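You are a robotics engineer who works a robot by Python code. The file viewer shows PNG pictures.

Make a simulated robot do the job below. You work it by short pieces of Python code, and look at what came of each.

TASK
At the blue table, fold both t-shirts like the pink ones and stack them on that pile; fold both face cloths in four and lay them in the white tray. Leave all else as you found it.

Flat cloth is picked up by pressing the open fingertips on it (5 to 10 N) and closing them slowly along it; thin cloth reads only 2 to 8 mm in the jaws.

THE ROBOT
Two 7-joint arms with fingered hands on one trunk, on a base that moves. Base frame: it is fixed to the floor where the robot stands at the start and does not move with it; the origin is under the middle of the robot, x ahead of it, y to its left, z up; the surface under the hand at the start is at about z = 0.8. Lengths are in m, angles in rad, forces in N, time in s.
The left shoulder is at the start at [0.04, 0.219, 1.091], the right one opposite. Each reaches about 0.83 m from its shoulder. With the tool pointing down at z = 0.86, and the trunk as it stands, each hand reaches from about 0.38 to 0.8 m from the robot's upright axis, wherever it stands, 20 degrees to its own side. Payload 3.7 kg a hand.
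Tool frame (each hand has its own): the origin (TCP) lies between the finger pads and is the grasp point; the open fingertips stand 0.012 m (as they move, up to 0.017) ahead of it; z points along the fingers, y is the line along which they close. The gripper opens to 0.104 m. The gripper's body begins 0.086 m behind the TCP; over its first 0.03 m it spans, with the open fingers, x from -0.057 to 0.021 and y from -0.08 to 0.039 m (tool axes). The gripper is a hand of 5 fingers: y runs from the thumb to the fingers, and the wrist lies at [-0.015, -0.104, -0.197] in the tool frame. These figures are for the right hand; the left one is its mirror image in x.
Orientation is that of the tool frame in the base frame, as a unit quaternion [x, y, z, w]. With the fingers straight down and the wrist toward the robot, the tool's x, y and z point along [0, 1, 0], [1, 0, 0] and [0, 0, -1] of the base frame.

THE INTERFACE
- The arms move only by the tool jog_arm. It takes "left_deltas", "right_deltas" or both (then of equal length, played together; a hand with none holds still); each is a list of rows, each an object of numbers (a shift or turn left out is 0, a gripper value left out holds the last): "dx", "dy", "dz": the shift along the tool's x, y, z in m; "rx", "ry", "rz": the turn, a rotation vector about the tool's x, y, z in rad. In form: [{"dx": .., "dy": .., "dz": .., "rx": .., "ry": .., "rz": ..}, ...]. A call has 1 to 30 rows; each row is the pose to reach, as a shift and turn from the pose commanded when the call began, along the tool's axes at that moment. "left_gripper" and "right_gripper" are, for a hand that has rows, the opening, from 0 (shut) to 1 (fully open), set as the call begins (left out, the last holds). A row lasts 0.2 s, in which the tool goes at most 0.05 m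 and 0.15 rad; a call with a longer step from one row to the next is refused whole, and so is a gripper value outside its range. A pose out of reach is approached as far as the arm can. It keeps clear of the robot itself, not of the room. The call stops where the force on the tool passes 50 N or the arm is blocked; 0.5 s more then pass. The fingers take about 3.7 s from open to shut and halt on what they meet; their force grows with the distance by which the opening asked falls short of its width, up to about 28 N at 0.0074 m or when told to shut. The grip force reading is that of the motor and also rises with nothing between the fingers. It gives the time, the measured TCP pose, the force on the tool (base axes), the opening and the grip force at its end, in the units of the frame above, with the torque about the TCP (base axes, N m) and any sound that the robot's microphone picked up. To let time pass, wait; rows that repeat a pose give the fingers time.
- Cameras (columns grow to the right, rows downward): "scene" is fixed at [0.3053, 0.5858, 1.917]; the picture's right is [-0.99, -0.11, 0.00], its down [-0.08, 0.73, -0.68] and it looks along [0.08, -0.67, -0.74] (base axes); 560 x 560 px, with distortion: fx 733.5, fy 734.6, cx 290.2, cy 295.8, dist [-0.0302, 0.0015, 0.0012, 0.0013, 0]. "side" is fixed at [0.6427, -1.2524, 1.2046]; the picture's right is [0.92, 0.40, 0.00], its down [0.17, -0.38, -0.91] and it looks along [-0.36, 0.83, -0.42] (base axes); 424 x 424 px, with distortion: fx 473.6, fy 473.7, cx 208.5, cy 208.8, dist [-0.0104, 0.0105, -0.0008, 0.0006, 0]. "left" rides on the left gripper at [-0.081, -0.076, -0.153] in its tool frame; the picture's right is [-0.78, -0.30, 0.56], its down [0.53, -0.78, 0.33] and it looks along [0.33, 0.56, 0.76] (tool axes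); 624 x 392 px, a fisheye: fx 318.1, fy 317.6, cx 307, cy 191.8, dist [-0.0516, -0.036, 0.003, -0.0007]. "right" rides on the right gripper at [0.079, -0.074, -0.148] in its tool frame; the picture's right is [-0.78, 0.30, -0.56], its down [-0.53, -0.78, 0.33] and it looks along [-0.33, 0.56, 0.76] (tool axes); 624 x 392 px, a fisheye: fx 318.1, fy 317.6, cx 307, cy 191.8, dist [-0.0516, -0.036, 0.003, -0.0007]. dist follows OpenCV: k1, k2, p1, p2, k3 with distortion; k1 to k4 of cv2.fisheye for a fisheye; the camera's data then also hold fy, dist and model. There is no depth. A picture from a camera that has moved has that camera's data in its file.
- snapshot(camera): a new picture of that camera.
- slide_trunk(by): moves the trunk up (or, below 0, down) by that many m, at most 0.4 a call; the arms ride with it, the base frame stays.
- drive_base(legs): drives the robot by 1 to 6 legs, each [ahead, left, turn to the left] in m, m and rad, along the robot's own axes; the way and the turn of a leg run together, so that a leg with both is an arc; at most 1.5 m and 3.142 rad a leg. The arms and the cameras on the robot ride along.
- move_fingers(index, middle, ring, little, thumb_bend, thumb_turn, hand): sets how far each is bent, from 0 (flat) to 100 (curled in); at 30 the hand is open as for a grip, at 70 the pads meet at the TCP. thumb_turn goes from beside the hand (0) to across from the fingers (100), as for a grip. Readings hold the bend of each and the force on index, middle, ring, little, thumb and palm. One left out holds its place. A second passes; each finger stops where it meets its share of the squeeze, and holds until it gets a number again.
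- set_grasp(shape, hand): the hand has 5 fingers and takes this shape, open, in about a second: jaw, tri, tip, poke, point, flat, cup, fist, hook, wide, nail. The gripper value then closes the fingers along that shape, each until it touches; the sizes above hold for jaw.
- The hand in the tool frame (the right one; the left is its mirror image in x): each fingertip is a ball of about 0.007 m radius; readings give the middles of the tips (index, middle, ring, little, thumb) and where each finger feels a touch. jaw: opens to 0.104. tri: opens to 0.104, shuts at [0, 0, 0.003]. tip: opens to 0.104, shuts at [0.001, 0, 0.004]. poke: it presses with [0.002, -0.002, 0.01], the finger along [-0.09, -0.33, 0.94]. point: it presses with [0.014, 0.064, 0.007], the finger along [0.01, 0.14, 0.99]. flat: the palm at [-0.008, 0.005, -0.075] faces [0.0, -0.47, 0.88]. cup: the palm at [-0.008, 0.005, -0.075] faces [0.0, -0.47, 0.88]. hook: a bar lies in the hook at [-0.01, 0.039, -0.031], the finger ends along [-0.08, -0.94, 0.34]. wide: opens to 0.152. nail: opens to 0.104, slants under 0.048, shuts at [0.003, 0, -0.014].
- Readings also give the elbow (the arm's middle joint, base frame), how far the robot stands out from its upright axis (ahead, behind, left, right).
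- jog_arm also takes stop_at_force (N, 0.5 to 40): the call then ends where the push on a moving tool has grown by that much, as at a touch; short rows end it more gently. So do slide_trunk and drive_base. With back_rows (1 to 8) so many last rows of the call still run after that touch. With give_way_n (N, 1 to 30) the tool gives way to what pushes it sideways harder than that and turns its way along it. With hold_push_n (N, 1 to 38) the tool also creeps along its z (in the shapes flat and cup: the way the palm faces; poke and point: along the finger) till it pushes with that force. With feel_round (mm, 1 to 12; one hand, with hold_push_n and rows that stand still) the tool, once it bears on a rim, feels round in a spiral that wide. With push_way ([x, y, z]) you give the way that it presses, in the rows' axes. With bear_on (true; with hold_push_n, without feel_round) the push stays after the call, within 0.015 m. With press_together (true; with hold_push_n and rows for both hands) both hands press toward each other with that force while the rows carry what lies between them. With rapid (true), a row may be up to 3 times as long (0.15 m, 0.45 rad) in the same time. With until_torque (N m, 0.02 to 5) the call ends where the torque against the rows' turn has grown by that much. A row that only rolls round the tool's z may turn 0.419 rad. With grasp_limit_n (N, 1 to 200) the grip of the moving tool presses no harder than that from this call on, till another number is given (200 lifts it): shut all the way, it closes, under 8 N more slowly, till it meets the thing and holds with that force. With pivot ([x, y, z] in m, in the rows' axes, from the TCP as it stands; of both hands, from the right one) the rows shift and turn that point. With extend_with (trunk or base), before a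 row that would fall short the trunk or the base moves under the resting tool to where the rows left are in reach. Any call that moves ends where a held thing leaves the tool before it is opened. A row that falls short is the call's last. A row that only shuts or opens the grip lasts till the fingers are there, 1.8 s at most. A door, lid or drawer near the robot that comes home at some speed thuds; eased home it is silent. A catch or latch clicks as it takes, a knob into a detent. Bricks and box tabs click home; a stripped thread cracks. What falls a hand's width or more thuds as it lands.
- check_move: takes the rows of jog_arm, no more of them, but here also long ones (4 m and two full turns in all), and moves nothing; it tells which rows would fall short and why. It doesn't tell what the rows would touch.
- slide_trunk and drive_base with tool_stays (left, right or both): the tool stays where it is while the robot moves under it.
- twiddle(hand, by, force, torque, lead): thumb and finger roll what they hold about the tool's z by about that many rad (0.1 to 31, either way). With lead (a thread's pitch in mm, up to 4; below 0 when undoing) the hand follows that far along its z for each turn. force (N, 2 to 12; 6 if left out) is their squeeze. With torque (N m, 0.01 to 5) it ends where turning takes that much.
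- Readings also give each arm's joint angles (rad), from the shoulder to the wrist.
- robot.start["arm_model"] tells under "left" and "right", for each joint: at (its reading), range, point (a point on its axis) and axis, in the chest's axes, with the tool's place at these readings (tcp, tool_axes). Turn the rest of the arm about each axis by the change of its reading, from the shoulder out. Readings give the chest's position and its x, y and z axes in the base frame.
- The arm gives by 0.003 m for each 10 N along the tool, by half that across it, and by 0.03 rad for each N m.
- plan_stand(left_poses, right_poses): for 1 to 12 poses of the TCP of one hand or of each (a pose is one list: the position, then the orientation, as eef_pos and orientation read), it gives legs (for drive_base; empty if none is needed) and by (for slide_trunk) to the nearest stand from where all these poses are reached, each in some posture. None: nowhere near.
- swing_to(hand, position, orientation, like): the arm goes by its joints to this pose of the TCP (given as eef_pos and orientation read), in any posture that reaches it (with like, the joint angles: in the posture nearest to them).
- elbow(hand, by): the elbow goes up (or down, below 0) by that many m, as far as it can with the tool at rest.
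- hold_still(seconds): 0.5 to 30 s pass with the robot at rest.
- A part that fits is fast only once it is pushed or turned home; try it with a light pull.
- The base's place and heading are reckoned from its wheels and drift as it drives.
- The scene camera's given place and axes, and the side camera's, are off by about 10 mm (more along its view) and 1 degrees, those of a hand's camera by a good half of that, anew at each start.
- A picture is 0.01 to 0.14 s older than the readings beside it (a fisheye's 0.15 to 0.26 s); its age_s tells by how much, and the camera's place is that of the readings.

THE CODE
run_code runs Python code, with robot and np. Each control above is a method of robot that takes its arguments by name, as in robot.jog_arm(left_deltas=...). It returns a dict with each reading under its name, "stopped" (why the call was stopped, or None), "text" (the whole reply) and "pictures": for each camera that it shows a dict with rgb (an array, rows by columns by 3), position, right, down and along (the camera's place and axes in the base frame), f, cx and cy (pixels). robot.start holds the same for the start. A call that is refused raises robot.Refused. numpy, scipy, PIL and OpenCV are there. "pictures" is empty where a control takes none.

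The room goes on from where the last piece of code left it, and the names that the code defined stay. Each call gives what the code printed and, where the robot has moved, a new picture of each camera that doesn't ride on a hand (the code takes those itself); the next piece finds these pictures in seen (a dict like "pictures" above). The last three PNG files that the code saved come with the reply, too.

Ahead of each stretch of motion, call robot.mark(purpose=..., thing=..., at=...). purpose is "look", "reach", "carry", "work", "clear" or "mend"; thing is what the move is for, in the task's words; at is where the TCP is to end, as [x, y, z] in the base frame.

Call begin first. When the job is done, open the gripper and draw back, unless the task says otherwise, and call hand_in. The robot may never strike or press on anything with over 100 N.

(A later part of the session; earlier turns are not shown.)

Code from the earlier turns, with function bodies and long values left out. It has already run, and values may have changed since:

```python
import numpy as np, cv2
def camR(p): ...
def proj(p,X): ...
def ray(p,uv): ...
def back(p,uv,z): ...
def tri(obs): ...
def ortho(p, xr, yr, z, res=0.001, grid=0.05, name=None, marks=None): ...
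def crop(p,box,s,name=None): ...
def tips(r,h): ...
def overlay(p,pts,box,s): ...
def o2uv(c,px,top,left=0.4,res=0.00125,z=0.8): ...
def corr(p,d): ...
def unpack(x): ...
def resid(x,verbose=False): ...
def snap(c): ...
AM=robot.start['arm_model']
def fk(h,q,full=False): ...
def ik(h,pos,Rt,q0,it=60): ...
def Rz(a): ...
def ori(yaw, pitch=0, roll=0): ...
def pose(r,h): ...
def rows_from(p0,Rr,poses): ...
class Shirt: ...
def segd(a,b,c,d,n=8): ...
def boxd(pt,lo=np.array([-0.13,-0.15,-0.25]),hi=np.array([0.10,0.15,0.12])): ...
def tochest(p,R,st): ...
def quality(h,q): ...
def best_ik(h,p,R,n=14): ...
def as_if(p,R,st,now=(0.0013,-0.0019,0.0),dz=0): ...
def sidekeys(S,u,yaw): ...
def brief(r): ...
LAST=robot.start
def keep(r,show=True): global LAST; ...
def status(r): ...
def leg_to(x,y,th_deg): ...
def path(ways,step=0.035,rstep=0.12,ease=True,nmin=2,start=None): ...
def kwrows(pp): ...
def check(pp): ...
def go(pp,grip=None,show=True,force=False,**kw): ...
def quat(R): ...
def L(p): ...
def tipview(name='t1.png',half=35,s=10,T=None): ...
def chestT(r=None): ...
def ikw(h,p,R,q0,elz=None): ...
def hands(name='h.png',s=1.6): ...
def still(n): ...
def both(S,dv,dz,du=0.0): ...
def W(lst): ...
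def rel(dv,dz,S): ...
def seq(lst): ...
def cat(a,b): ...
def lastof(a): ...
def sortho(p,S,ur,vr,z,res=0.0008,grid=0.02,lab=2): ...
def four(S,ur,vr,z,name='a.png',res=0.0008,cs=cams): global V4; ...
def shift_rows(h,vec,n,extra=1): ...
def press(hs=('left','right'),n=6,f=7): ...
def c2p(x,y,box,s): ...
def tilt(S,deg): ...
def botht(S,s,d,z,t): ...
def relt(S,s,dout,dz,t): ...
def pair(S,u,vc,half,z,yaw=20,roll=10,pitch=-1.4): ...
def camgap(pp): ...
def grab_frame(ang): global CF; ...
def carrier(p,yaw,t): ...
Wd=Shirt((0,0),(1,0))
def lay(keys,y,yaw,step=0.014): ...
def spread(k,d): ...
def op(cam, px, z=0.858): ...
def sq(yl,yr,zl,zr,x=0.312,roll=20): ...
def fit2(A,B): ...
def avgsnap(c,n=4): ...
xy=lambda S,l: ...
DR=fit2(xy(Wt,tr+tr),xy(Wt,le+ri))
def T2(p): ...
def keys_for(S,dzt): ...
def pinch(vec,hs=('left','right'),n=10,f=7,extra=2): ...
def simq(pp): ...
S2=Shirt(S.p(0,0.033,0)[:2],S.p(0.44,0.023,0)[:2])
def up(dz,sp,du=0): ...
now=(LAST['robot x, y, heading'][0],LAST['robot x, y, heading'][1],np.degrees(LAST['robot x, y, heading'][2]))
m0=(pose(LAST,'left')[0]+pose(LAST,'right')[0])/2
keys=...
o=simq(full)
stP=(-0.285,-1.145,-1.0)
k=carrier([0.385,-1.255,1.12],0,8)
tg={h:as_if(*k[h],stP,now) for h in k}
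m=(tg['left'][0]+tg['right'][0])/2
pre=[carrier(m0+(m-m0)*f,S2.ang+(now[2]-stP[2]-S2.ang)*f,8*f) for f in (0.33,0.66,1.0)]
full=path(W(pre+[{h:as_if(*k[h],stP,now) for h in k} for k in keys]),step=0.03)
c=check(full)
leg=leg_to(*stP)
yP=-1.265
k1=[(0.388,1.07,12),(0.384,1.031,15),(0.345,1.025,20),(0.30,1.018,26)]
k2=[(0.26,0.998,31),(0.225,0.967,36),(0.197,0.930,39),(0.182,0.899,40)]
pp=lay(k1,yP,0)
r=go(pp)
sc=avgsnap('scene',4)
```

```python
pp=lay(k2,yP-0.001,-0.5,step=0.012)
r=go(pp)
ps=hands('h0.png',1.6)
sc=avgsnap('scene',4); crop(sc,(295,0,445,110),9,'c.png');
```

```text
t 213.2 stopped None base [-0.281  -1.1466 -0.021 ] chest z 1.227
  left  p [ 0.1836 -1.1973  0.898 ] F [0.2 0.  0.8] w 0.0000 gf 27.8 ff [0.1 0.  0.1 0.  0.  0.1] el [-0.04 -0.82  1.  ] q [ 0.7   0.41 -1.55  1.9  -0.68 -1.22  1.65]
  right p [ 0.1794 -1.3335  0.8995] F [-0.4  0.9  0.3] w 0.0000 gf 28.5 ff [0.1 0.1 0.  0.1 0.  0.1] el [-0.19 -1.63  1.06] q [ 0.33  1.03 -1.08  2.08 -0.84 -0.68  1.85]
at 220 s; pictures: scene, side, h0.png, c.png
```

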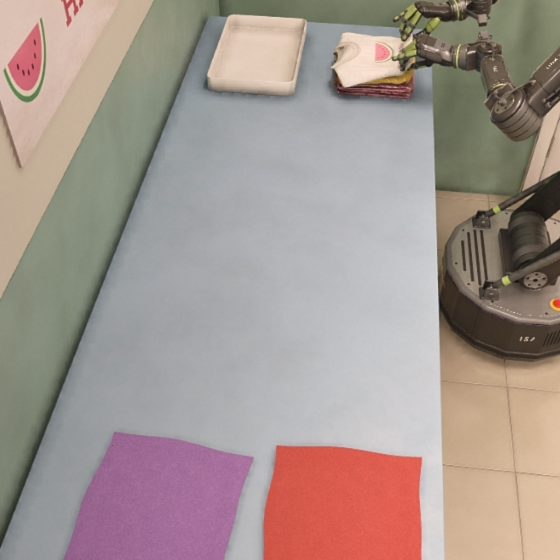

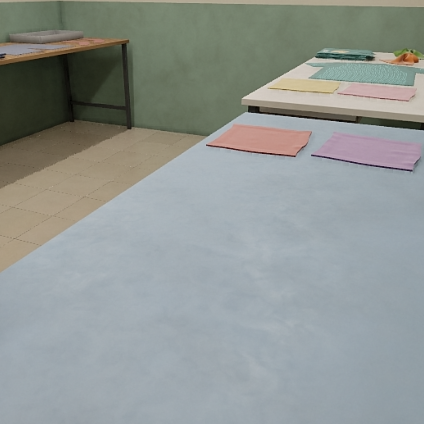

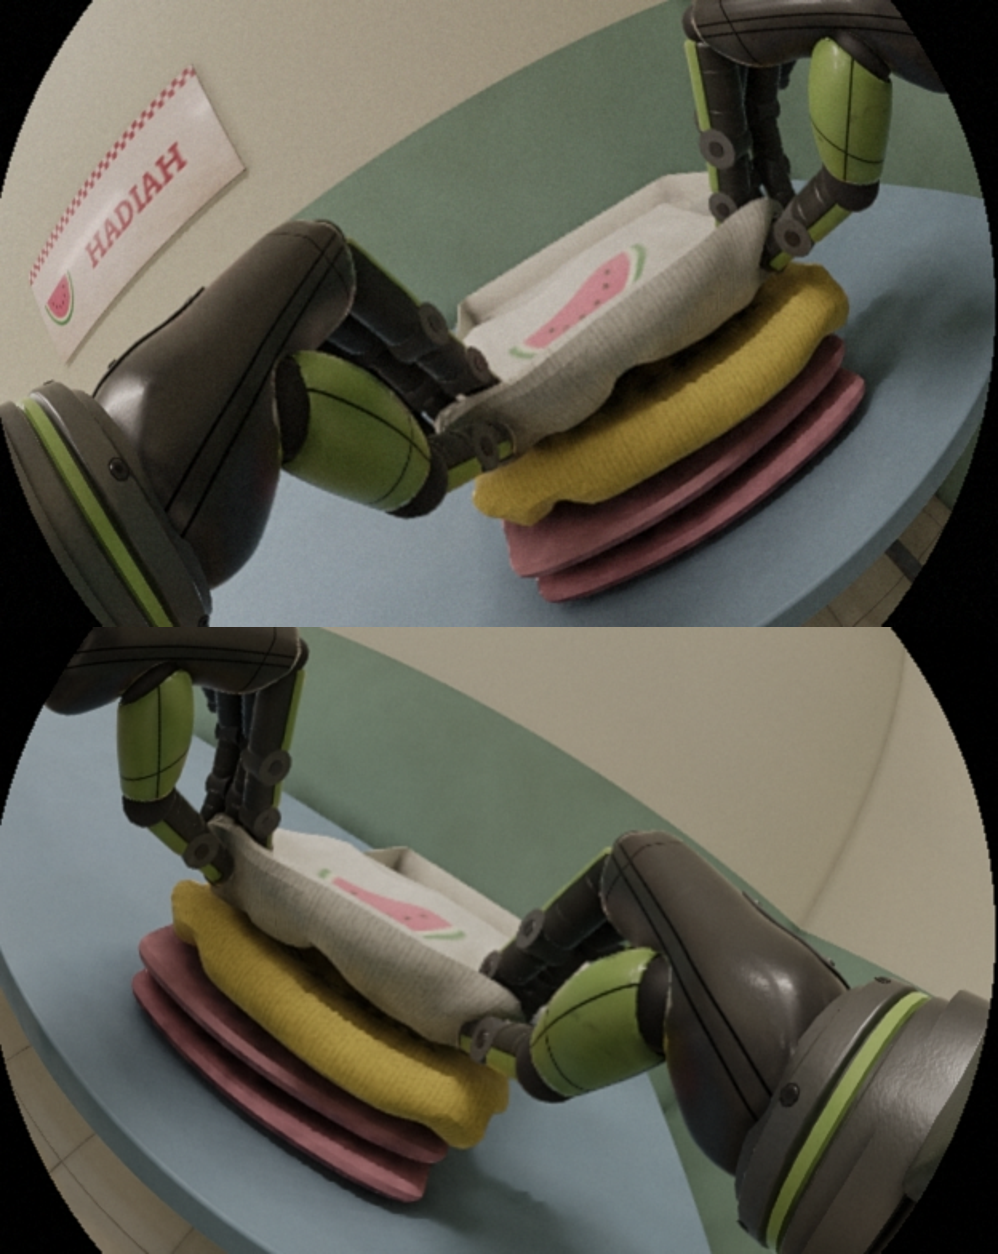

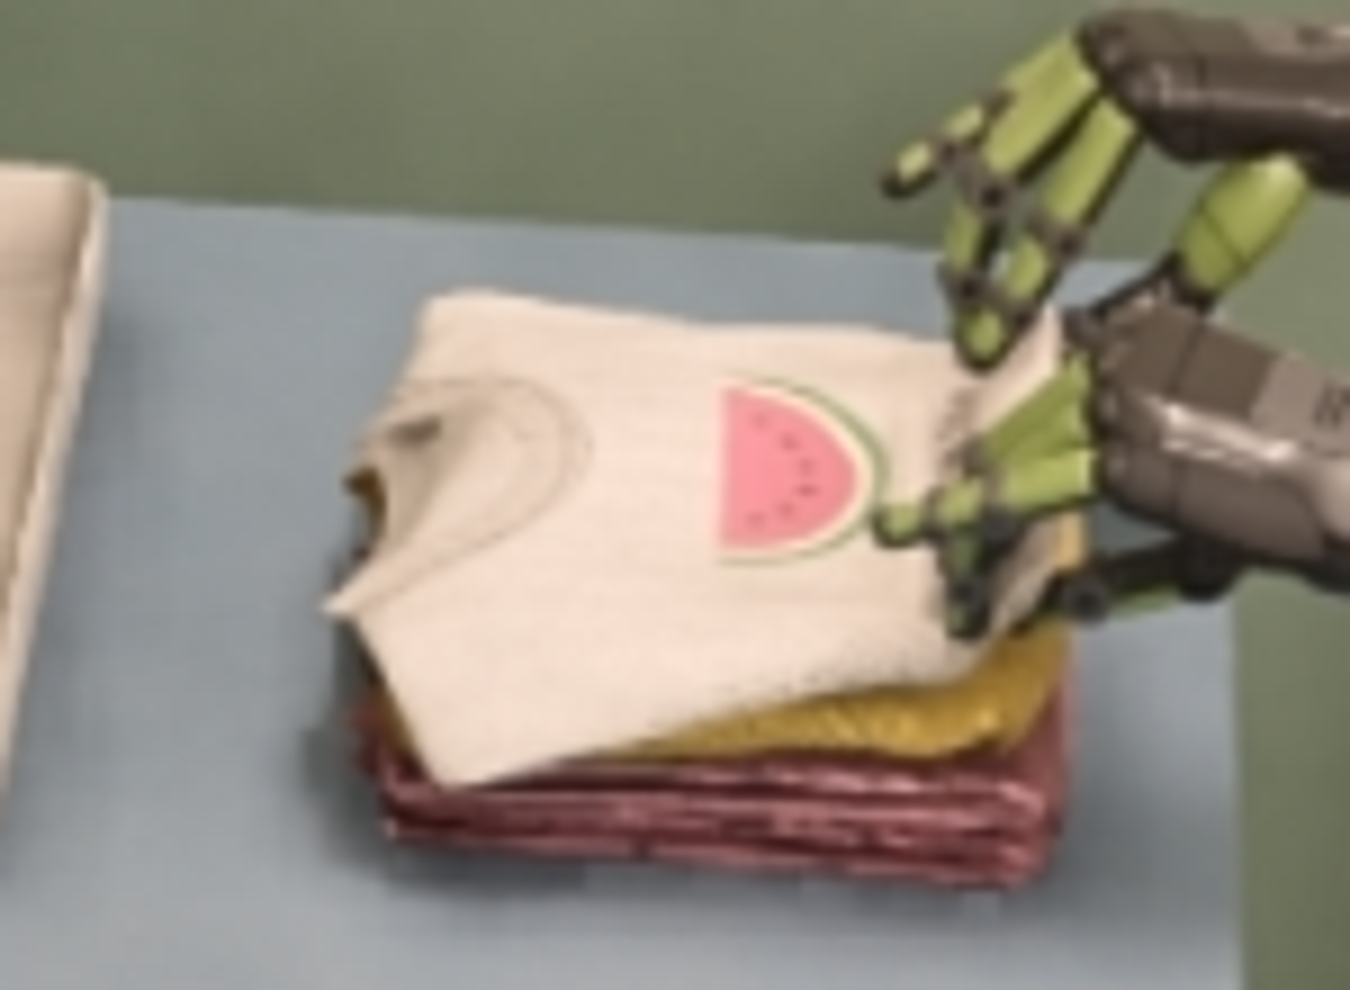

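```python
robot.mark(purpose='clear',thing='white t-shirt',at=[0.24,-1.38,0.99])
a=W([carrier([0.182-dx,yP-0.001,0.898+dz],-0.5,40) for dx,dz in [(0.002,0),(0.004,0.001),(0.006,0.003),(0.008,0.005),(0.011,0.007),(0.016,0.009),(0.023,0.011),(0.031,0.014)]])
b=path(W([spread(carrier([0.143,yP,0.945],-0.5,32),0.006),spread(carrier([0.19,yP,0.985],-0.5,14),0.03),sq(-1.135,-1.39,0.985,0.985,x=0.255,roll=15)]),step=0.022,rstep=0.10,start=lastof(a))
pp=cat(a,b); print(camgap(pp).min(),len(pp['left']))
o=simq(pp); print(min(x[1][1] for x in o['right']))
r=go(pp,grip={'left':0.42,'right':0.42})
ps=hands('h0.png',1.6)
sc=avgsnap('scene',4); crop(sc,(295,0,445,110),9,'c.png')
four(Wd,(0.10,0.46),(-1.43,-1.09),0.875,cs=['left','right'],res=0.0005)
```

```text
0.078 18
-1.6650252934973893
t 226.4 stopped None base [-0.281  -1.1466 -0.021 ] chest z 1.227
  left  p [ 0.2549 -1.1353  0.9836] F [-0.5  0.2  0.5] w 0.0436 gf 0.2 ff [0.  0.1 0.  0.  0.  0.1] el [ 0.02 -0.82  1.08] q [ 1.03  0.44 -1.06  1.8   0.62 -1.42  1.22]
  right p [ 0.2601 -1.3898  0.9854] F [-0.3  0.6  0.1] w 0.0443 gf 0.0 ff [0.  0.  0.1 0.  0.  0.1] el [-0.08 -1.63  1.16] q [ 1.13  1.   -1.16  1.8   1.06 -1.01  0.87]
at 226 s; pictures: scene, side, h0.png, c.png, a.png
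```

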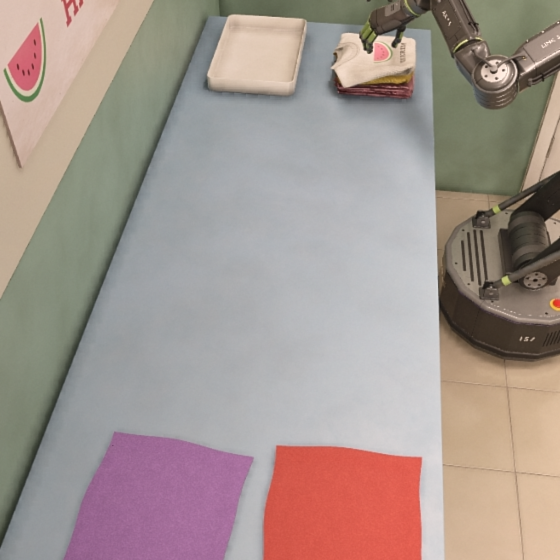

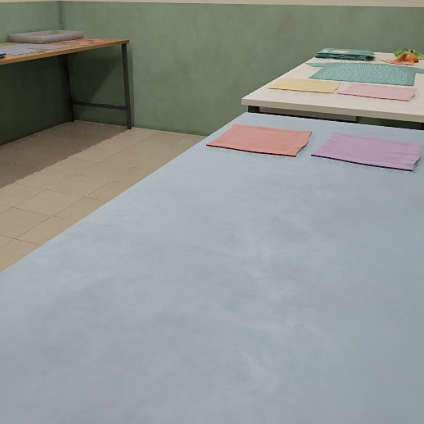

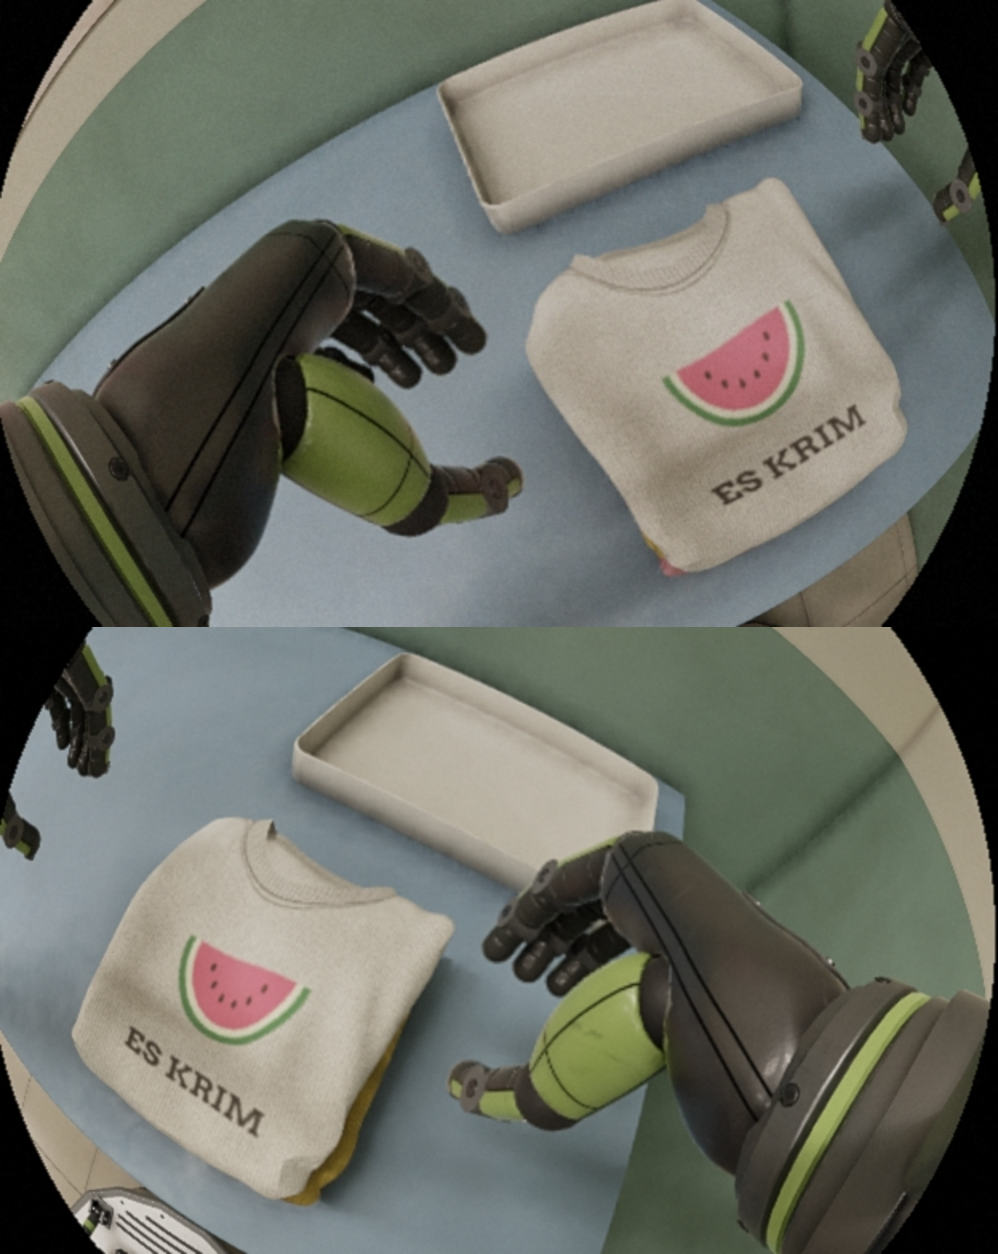

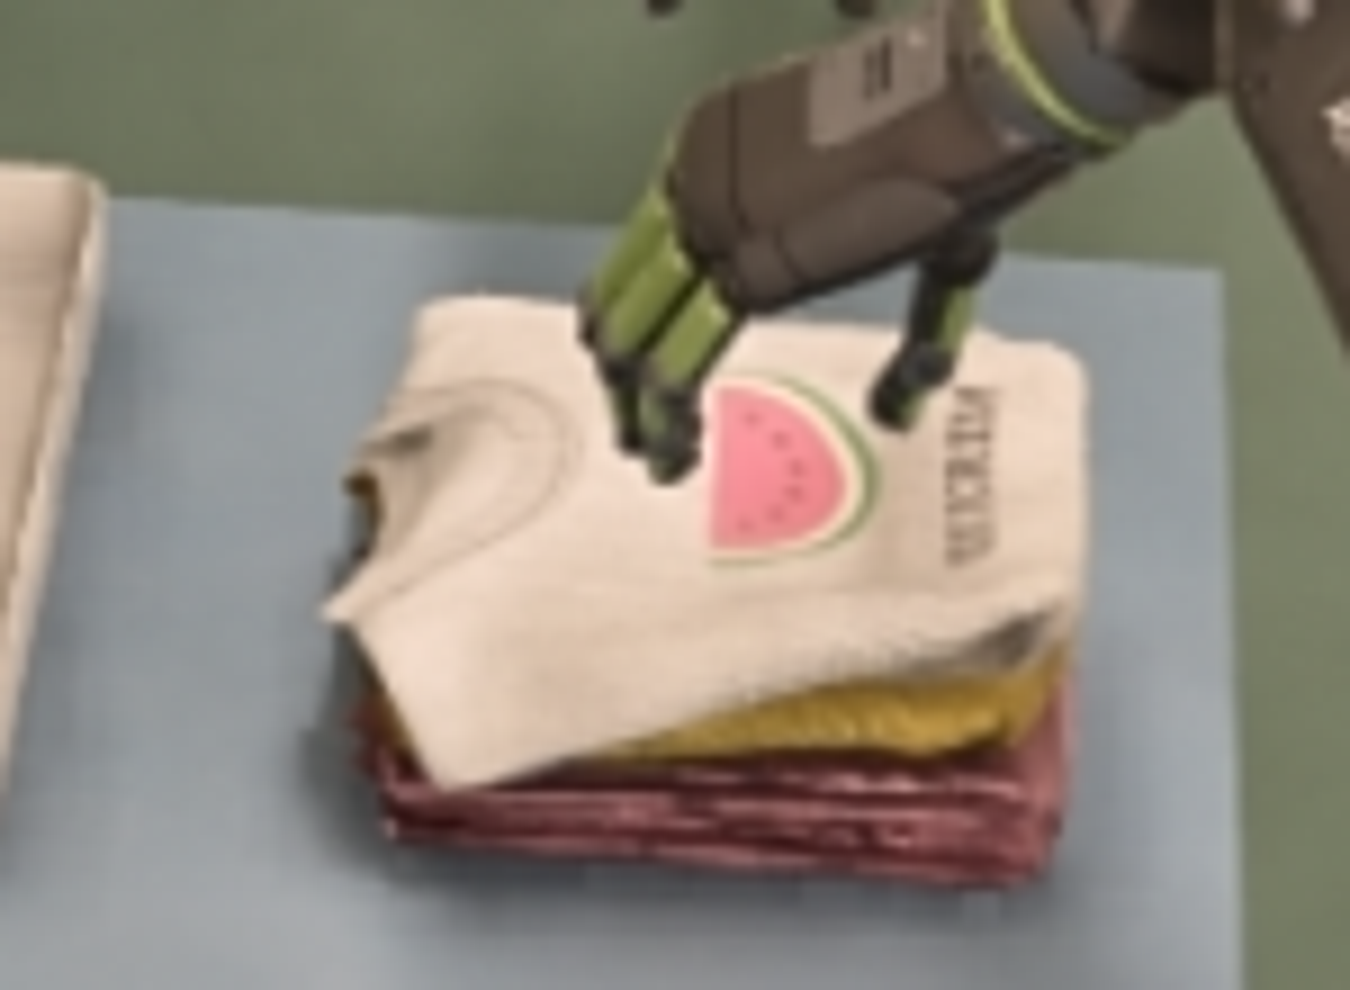

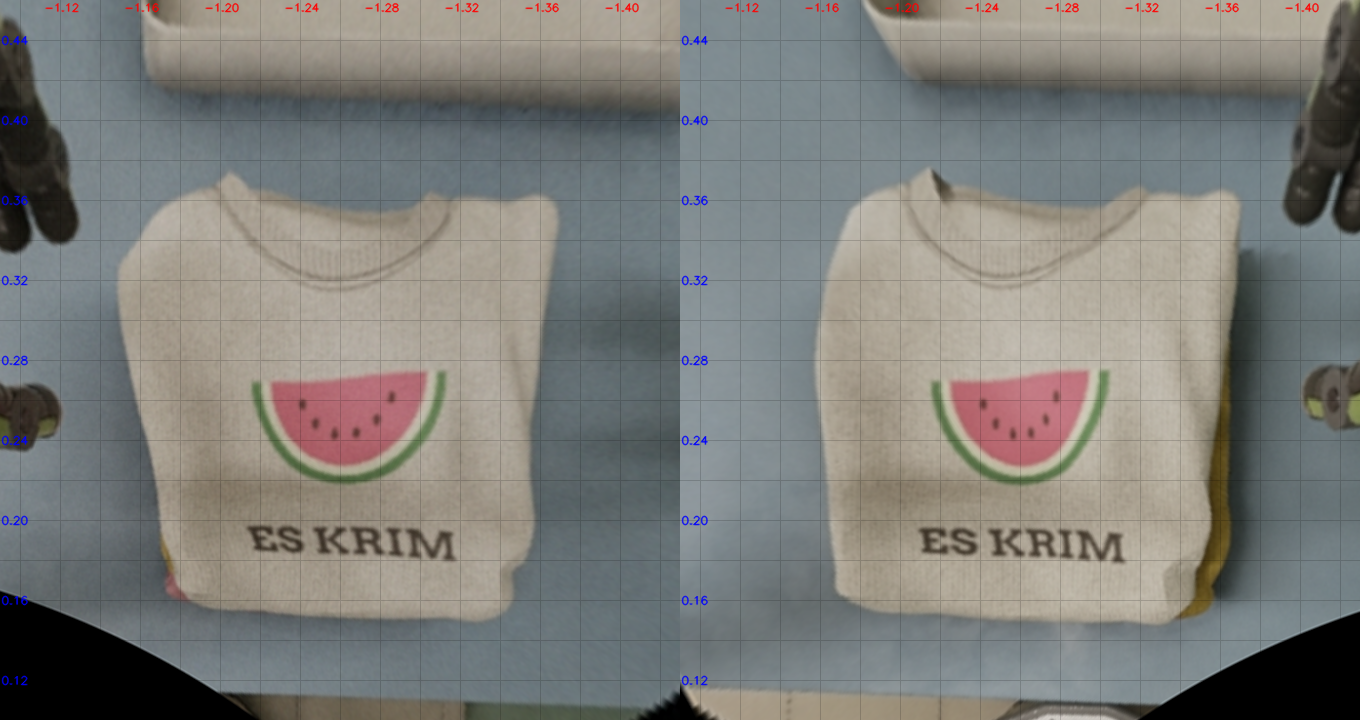

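```python
Lc,Rc=V4['left'],V4['right']
def op(cam,px,z=0.875,y0=-1.09):
    return proj(cam,np.array([0.46-px[1]*0.0005,y0-(px[0]%680)*0.0005,z]))
pts_={'melonL':((252,383),(931,382),(710,567)),'melonB':((345,484),(1020,485),(882,482)),'collarL':((230,172),(932,168),(322,612)),'neck':((335,291),(1003,288),(582,440)),'shoulderL':((120,268),None,(445,792)),'shoulderR':((553,200),(1235,196),(432,298))}
for k,(a,b,c) in pts_.items():
    ob=[(Lc,op(Lc,a)),(sc,c2p(*c,(295,0),9))]+([(Rc,op(Rc,b))] if b else [])
    X2,e2=tri(ob); print(k,X2,np.round(e2,1))
```

```text
melonL [ 0.2649 -1.2173  0.8842] [2.8 0.8 2.3]
melonB [ 0.2145 -1.2616  0.8892] [3.8 1.1 3. ]
collarL [ 0.3797 -1.2092  0.8673] [3.1 0.7 2.9]
neck [ 0.3037 -1.256   0.8994] [5.6 1.1 3.7]
shoulderL [ 0.3387 -1.1469  0.8485] [1.3 0.6]
shoulderR [ 0.3532 -1.3638  0.8868] [3.5 0.8 3. ]
at 226 s; pictures: none, as the robot has not moved
```

```python
robot.mark(purpose='work',thing='white t-shirt, square its sides on the pile',at=[0.312,-1.357,0.879])
xq=0.306
a=path(W([sq(-1.115,-1.398,0.915,0.93,x=0.295),sq(-1.116,-1.396,0.848,0.874,x=xq)]),step=0.025)
b=path(W([sq(-1.142,-1.380,0.851,0.875,x=xq),sq(-1.163,-1.367,0.865,0.878,x=xq),sq(-1.184,-1.357,0.878,0.880,x=xq)]),step=0.008,start=lastof(a))
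pp=cat(a,b); print(camgap(pp).min(),len(pp['left']))
r=go(pp,grip={'left':0.38,'right':0.38})
ps=hands('h0.png',1.6)
sc=avgsnap('scene',4); crop(sc,(295,0,445,110),9,'c.png');
```

```text
0.124 18
t 230.3 stopped None base [-0.281  -1.1466 -0.021 ] chest z 1.227
  left  p [ 0.3071 -1.1835  0.8789] F [-0.5  0.5  0.1] w 0.0398 gf 0.1 ff [0.  0.  0.  0.1 0.  0. ] el [ 0.02 -0.87  1.04] q [ 0.91  0.26 -1.1   1.38  0.5  -1.06  1.16]
  right p [ 0.3106 -1.3579  0.8801] F [-0.2  0.4 -0.1] w 0.0400 gf 0.1 ff [0. 0. 0. 0. 0. 0.] el [-0.05 -1.58  1.1 ] q [ 0.99  0.78 -1.21  1.45  1.02 -0.75  0.78]
at 231 s; pictures: scene, side, h0.png, c.png
```

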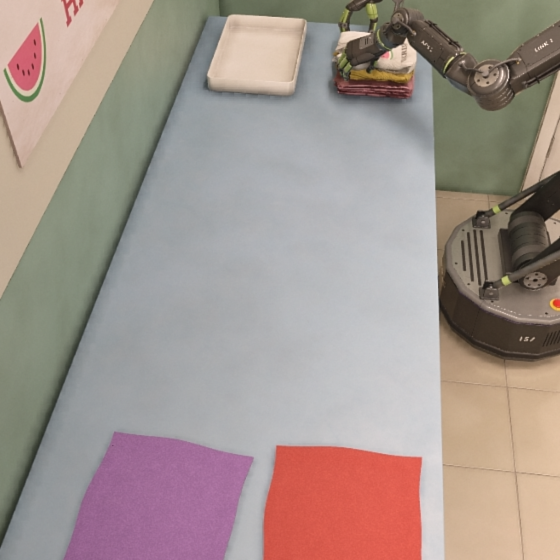

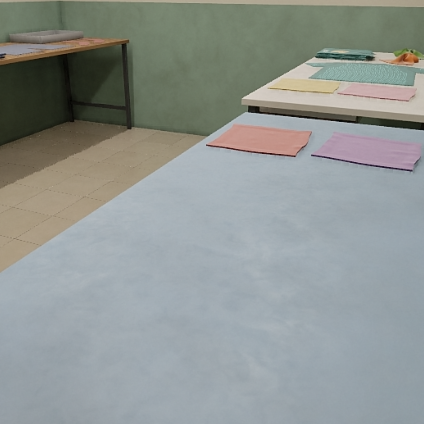

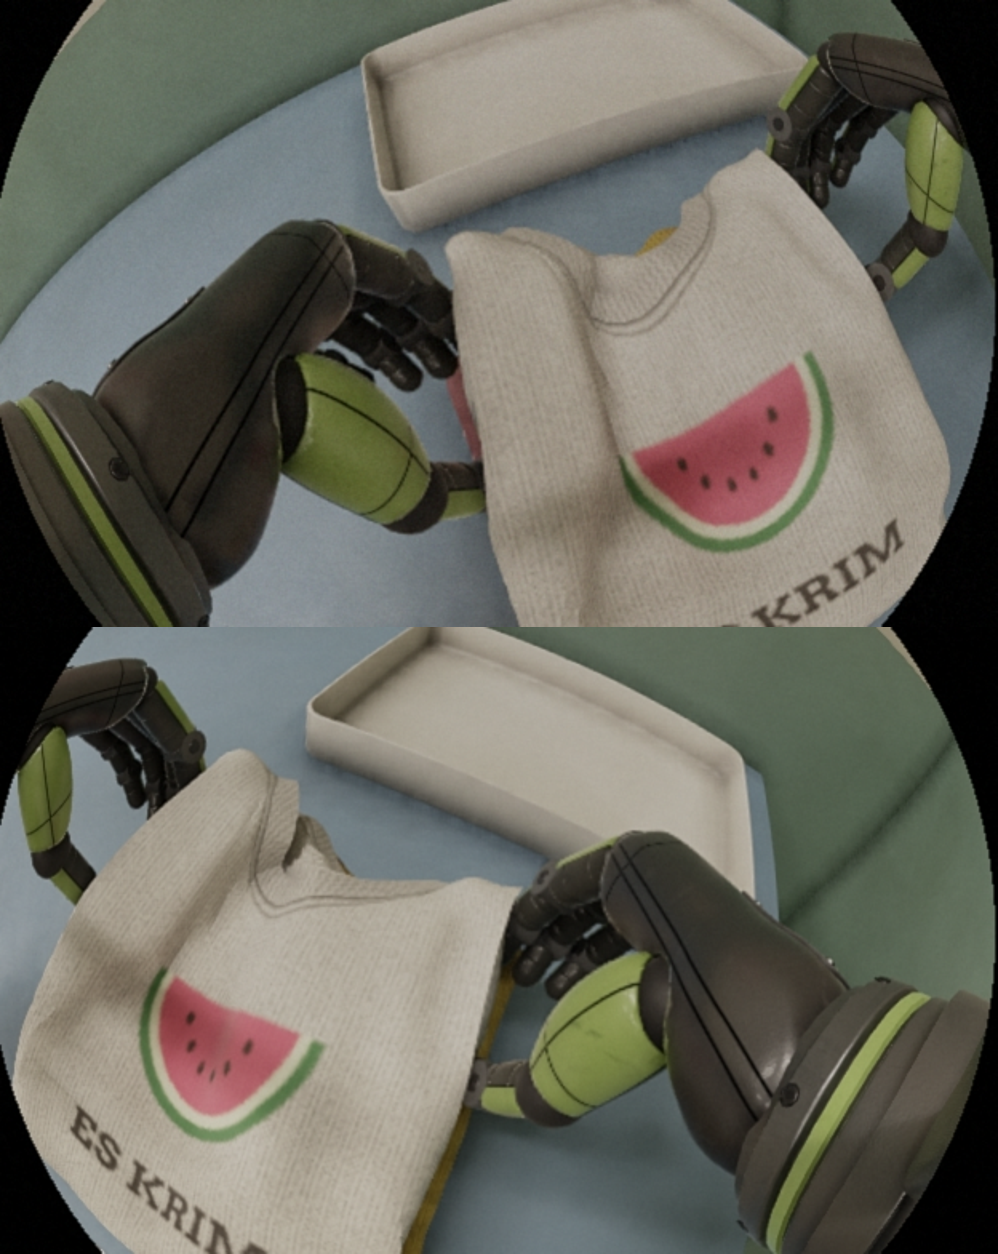

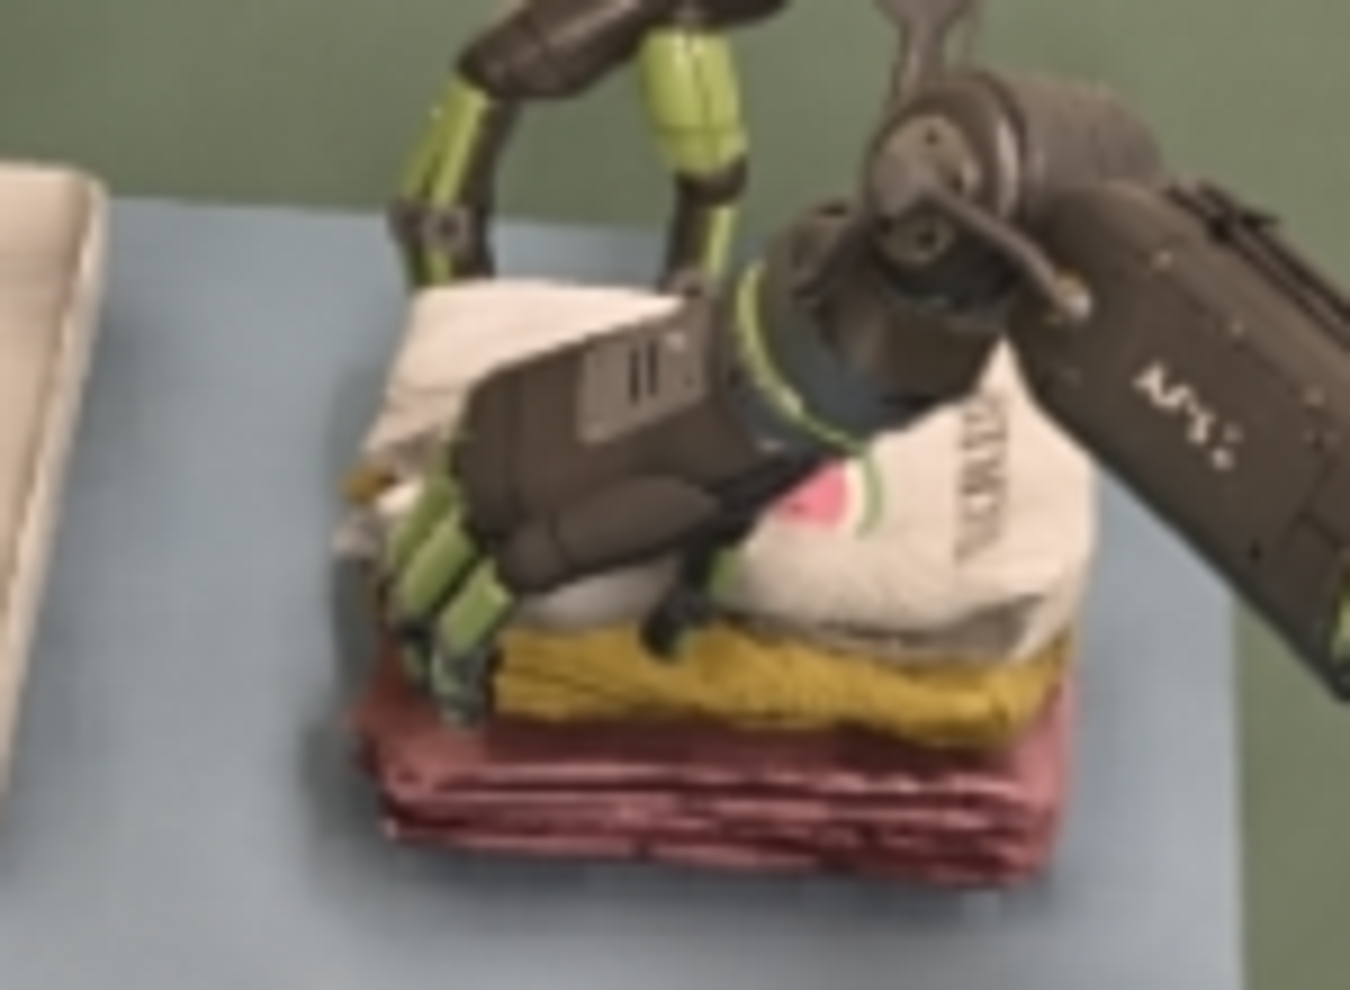

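```python
robot.mark(purpose='clear',thing='white t-shirt',at=[0.27,-1.14,1.0])
pp=path(W([sq(-1.163,-1.377,0.887,0.888,x=xq),sq(-1.138,-1.395,0.925,0.925,roll=16),sq(-1.14,-1.38,1.0,1.0,x=0.27,roll=5)]),step=0.022)
print(camgap(pp))
go(pp,grip={'left':0.55,'right':0.55})
status(LAST) if True else None
hands()
crop(avgsnap('scene',4),(295,0,445,110),7,'c.png')
four(Wd,(0.10,0.46),(-1.43,-1.09),0.885,cs=['left','right'],res=0.0005)
```

```text
[0.143 0.17  0.182 0.182 0.167 0.151 0.133 0.111 0.099]
t 233.0 stopped None base [-0.281  -1.1466 -0.021 ] chest z 1.228
  left  p [ 0.2694 -1.1398  0.9995] F [-0.4 -0.3  0.6] w 0.0562 gf 0.1 ff [0.  0.  0.1 0.  0.1 0.1] el [ 0.05 -0.85  1.11] q [ 1.13  0.33 -1.11  1.69  0.6  -1.57  1.15]
  right p [ 0.2751 -1.3801  0.9997] F [-0.2  0.2 -0.3] w 0.0562 gf 0.1 ff [0.1 0.1 0.  0.  0.  0.1] el [-0.05 -1.61  1.16] q [ 1.23  0.9  -1.22  1.78  0.95 -1.19  0.89]
t 233.0 stopped None base [-0.281  -1.1466 -0.021 ] chest z 1.228
  left  p [ 0.2694 -1.1398  0.9995] F [-0.4 -0.3  0.6] w 0.0562 gf 0.1 ff [0.  0.  0.1 0.  0.1 0.1] el [ 0.05 -0.85  1.11] q [ 1.13  0.33 -1.11  1.69  0.6  -1.57  1.15]
  right p [ 0.2751 -1.3801  0.9997] F [-0.2  0.2 -0.3] w 0.0562 gf 0.1 ff [0.1 0.1 0.  0.  0.  0.1] el [-0.05 -1.61  1.16] q [ 1.23  0.9  -1.22  1.78  0.95 -1.19  0.89]
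at 233 s; pictures: scene, side, h.png, c.png, a.png
```

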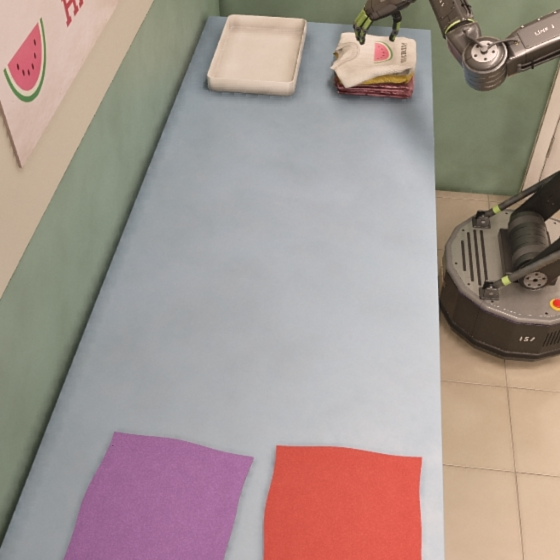

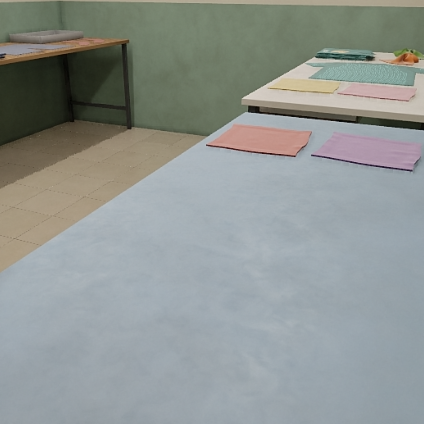

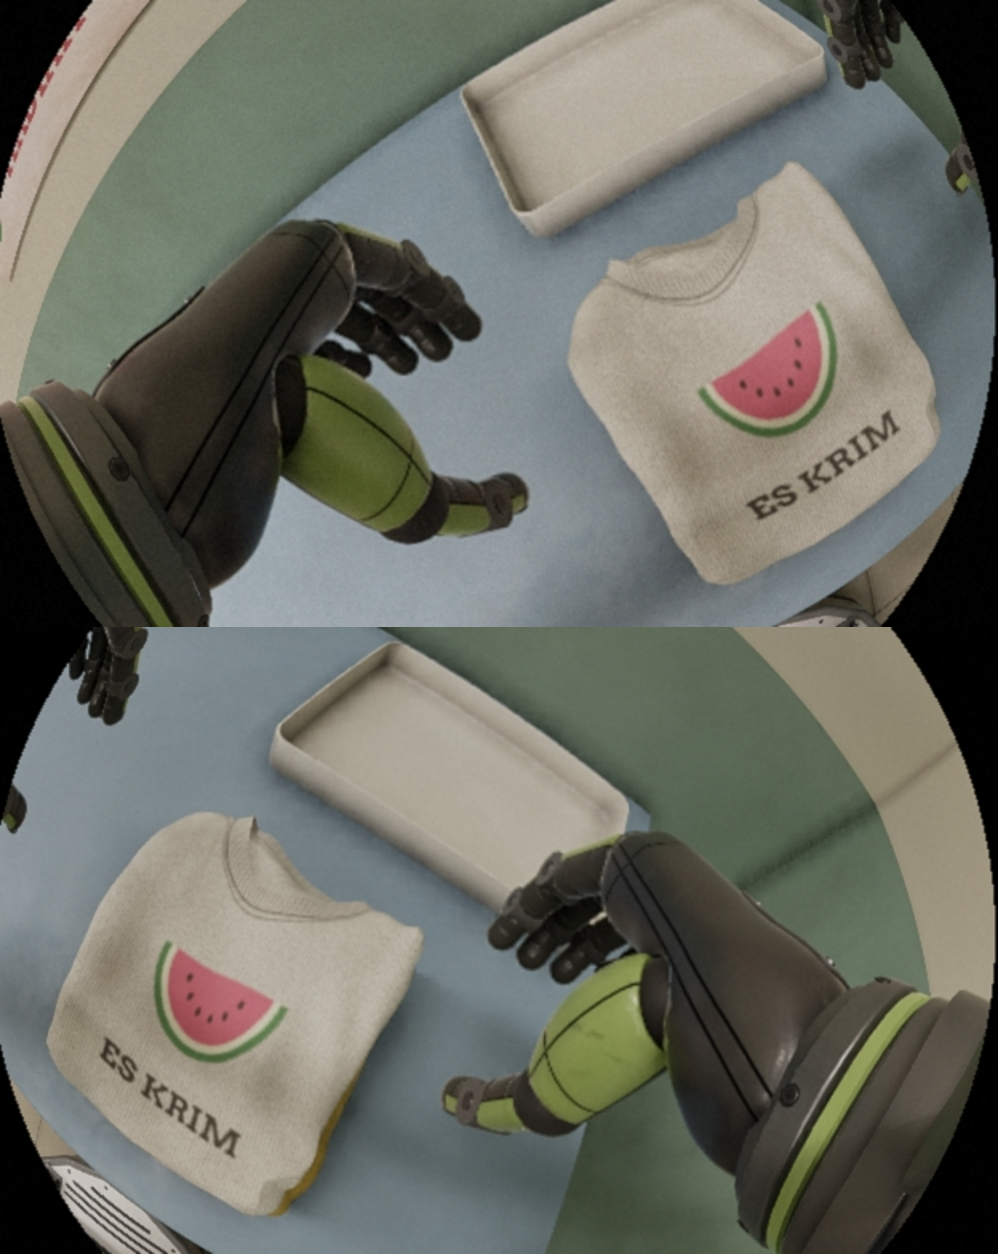

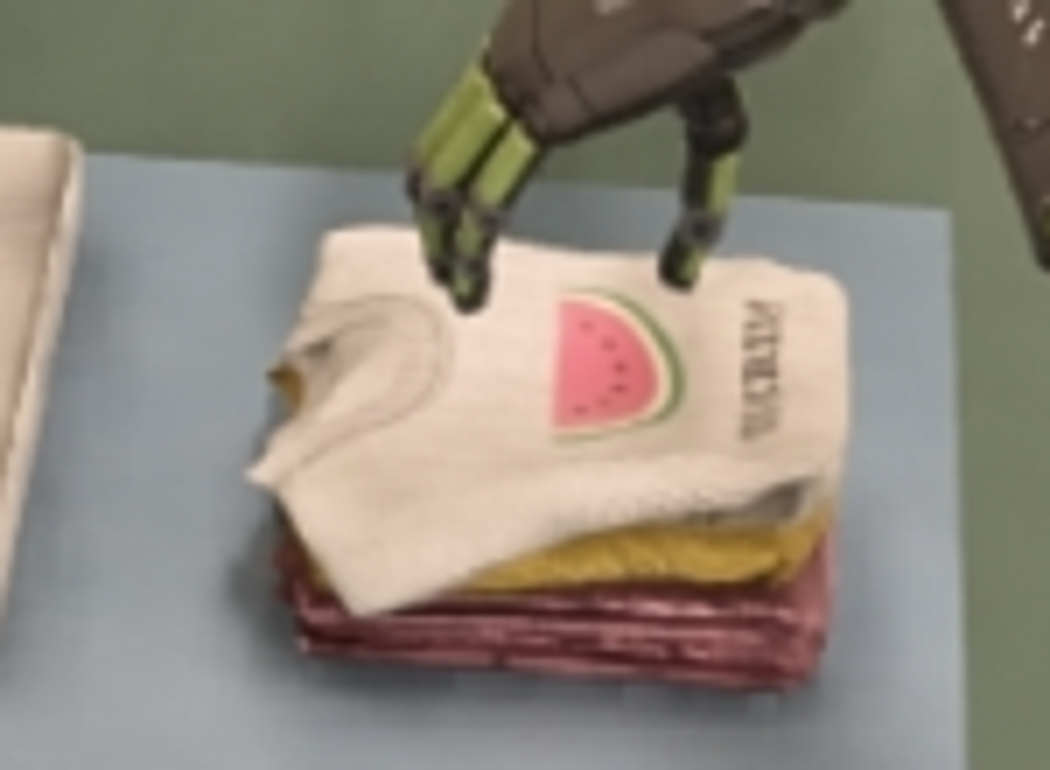

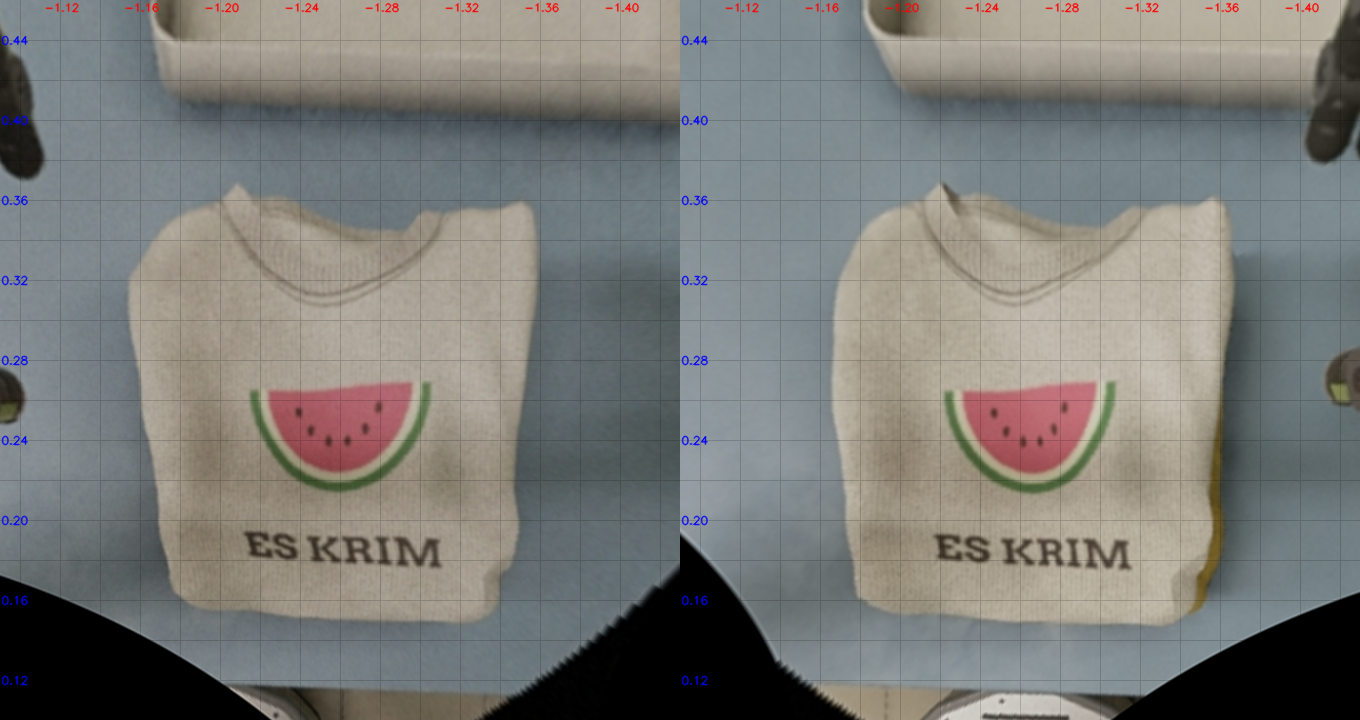

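```python
import inspect
DRp=DR
four(Wd,(0.42,0.80),(-1.58,-1.10),0.848,cs=['left','right','scene'],res=0.0008,name='a.png')
TRV={c:V4[c] for c in V4}
DR=(0.0,np.zeros(2))
four(Wd,(0.08,0.76),(-0.14,0.26),0.803,cs=['scene','side'],res=0.0007,name='b.png')
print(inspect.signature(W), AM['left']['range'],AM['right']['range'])
```

```text
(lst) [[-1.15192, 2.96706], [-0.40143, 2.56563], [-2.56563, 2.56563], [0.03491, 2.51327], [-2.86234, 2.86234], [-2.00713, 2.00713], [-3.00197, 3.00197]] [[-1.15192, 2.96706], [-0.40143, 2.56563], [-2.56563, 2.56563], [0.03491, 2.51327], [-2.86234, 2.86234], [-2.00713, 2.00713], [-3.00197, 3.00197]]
at 233 s; pictures: a.png, b.png
```

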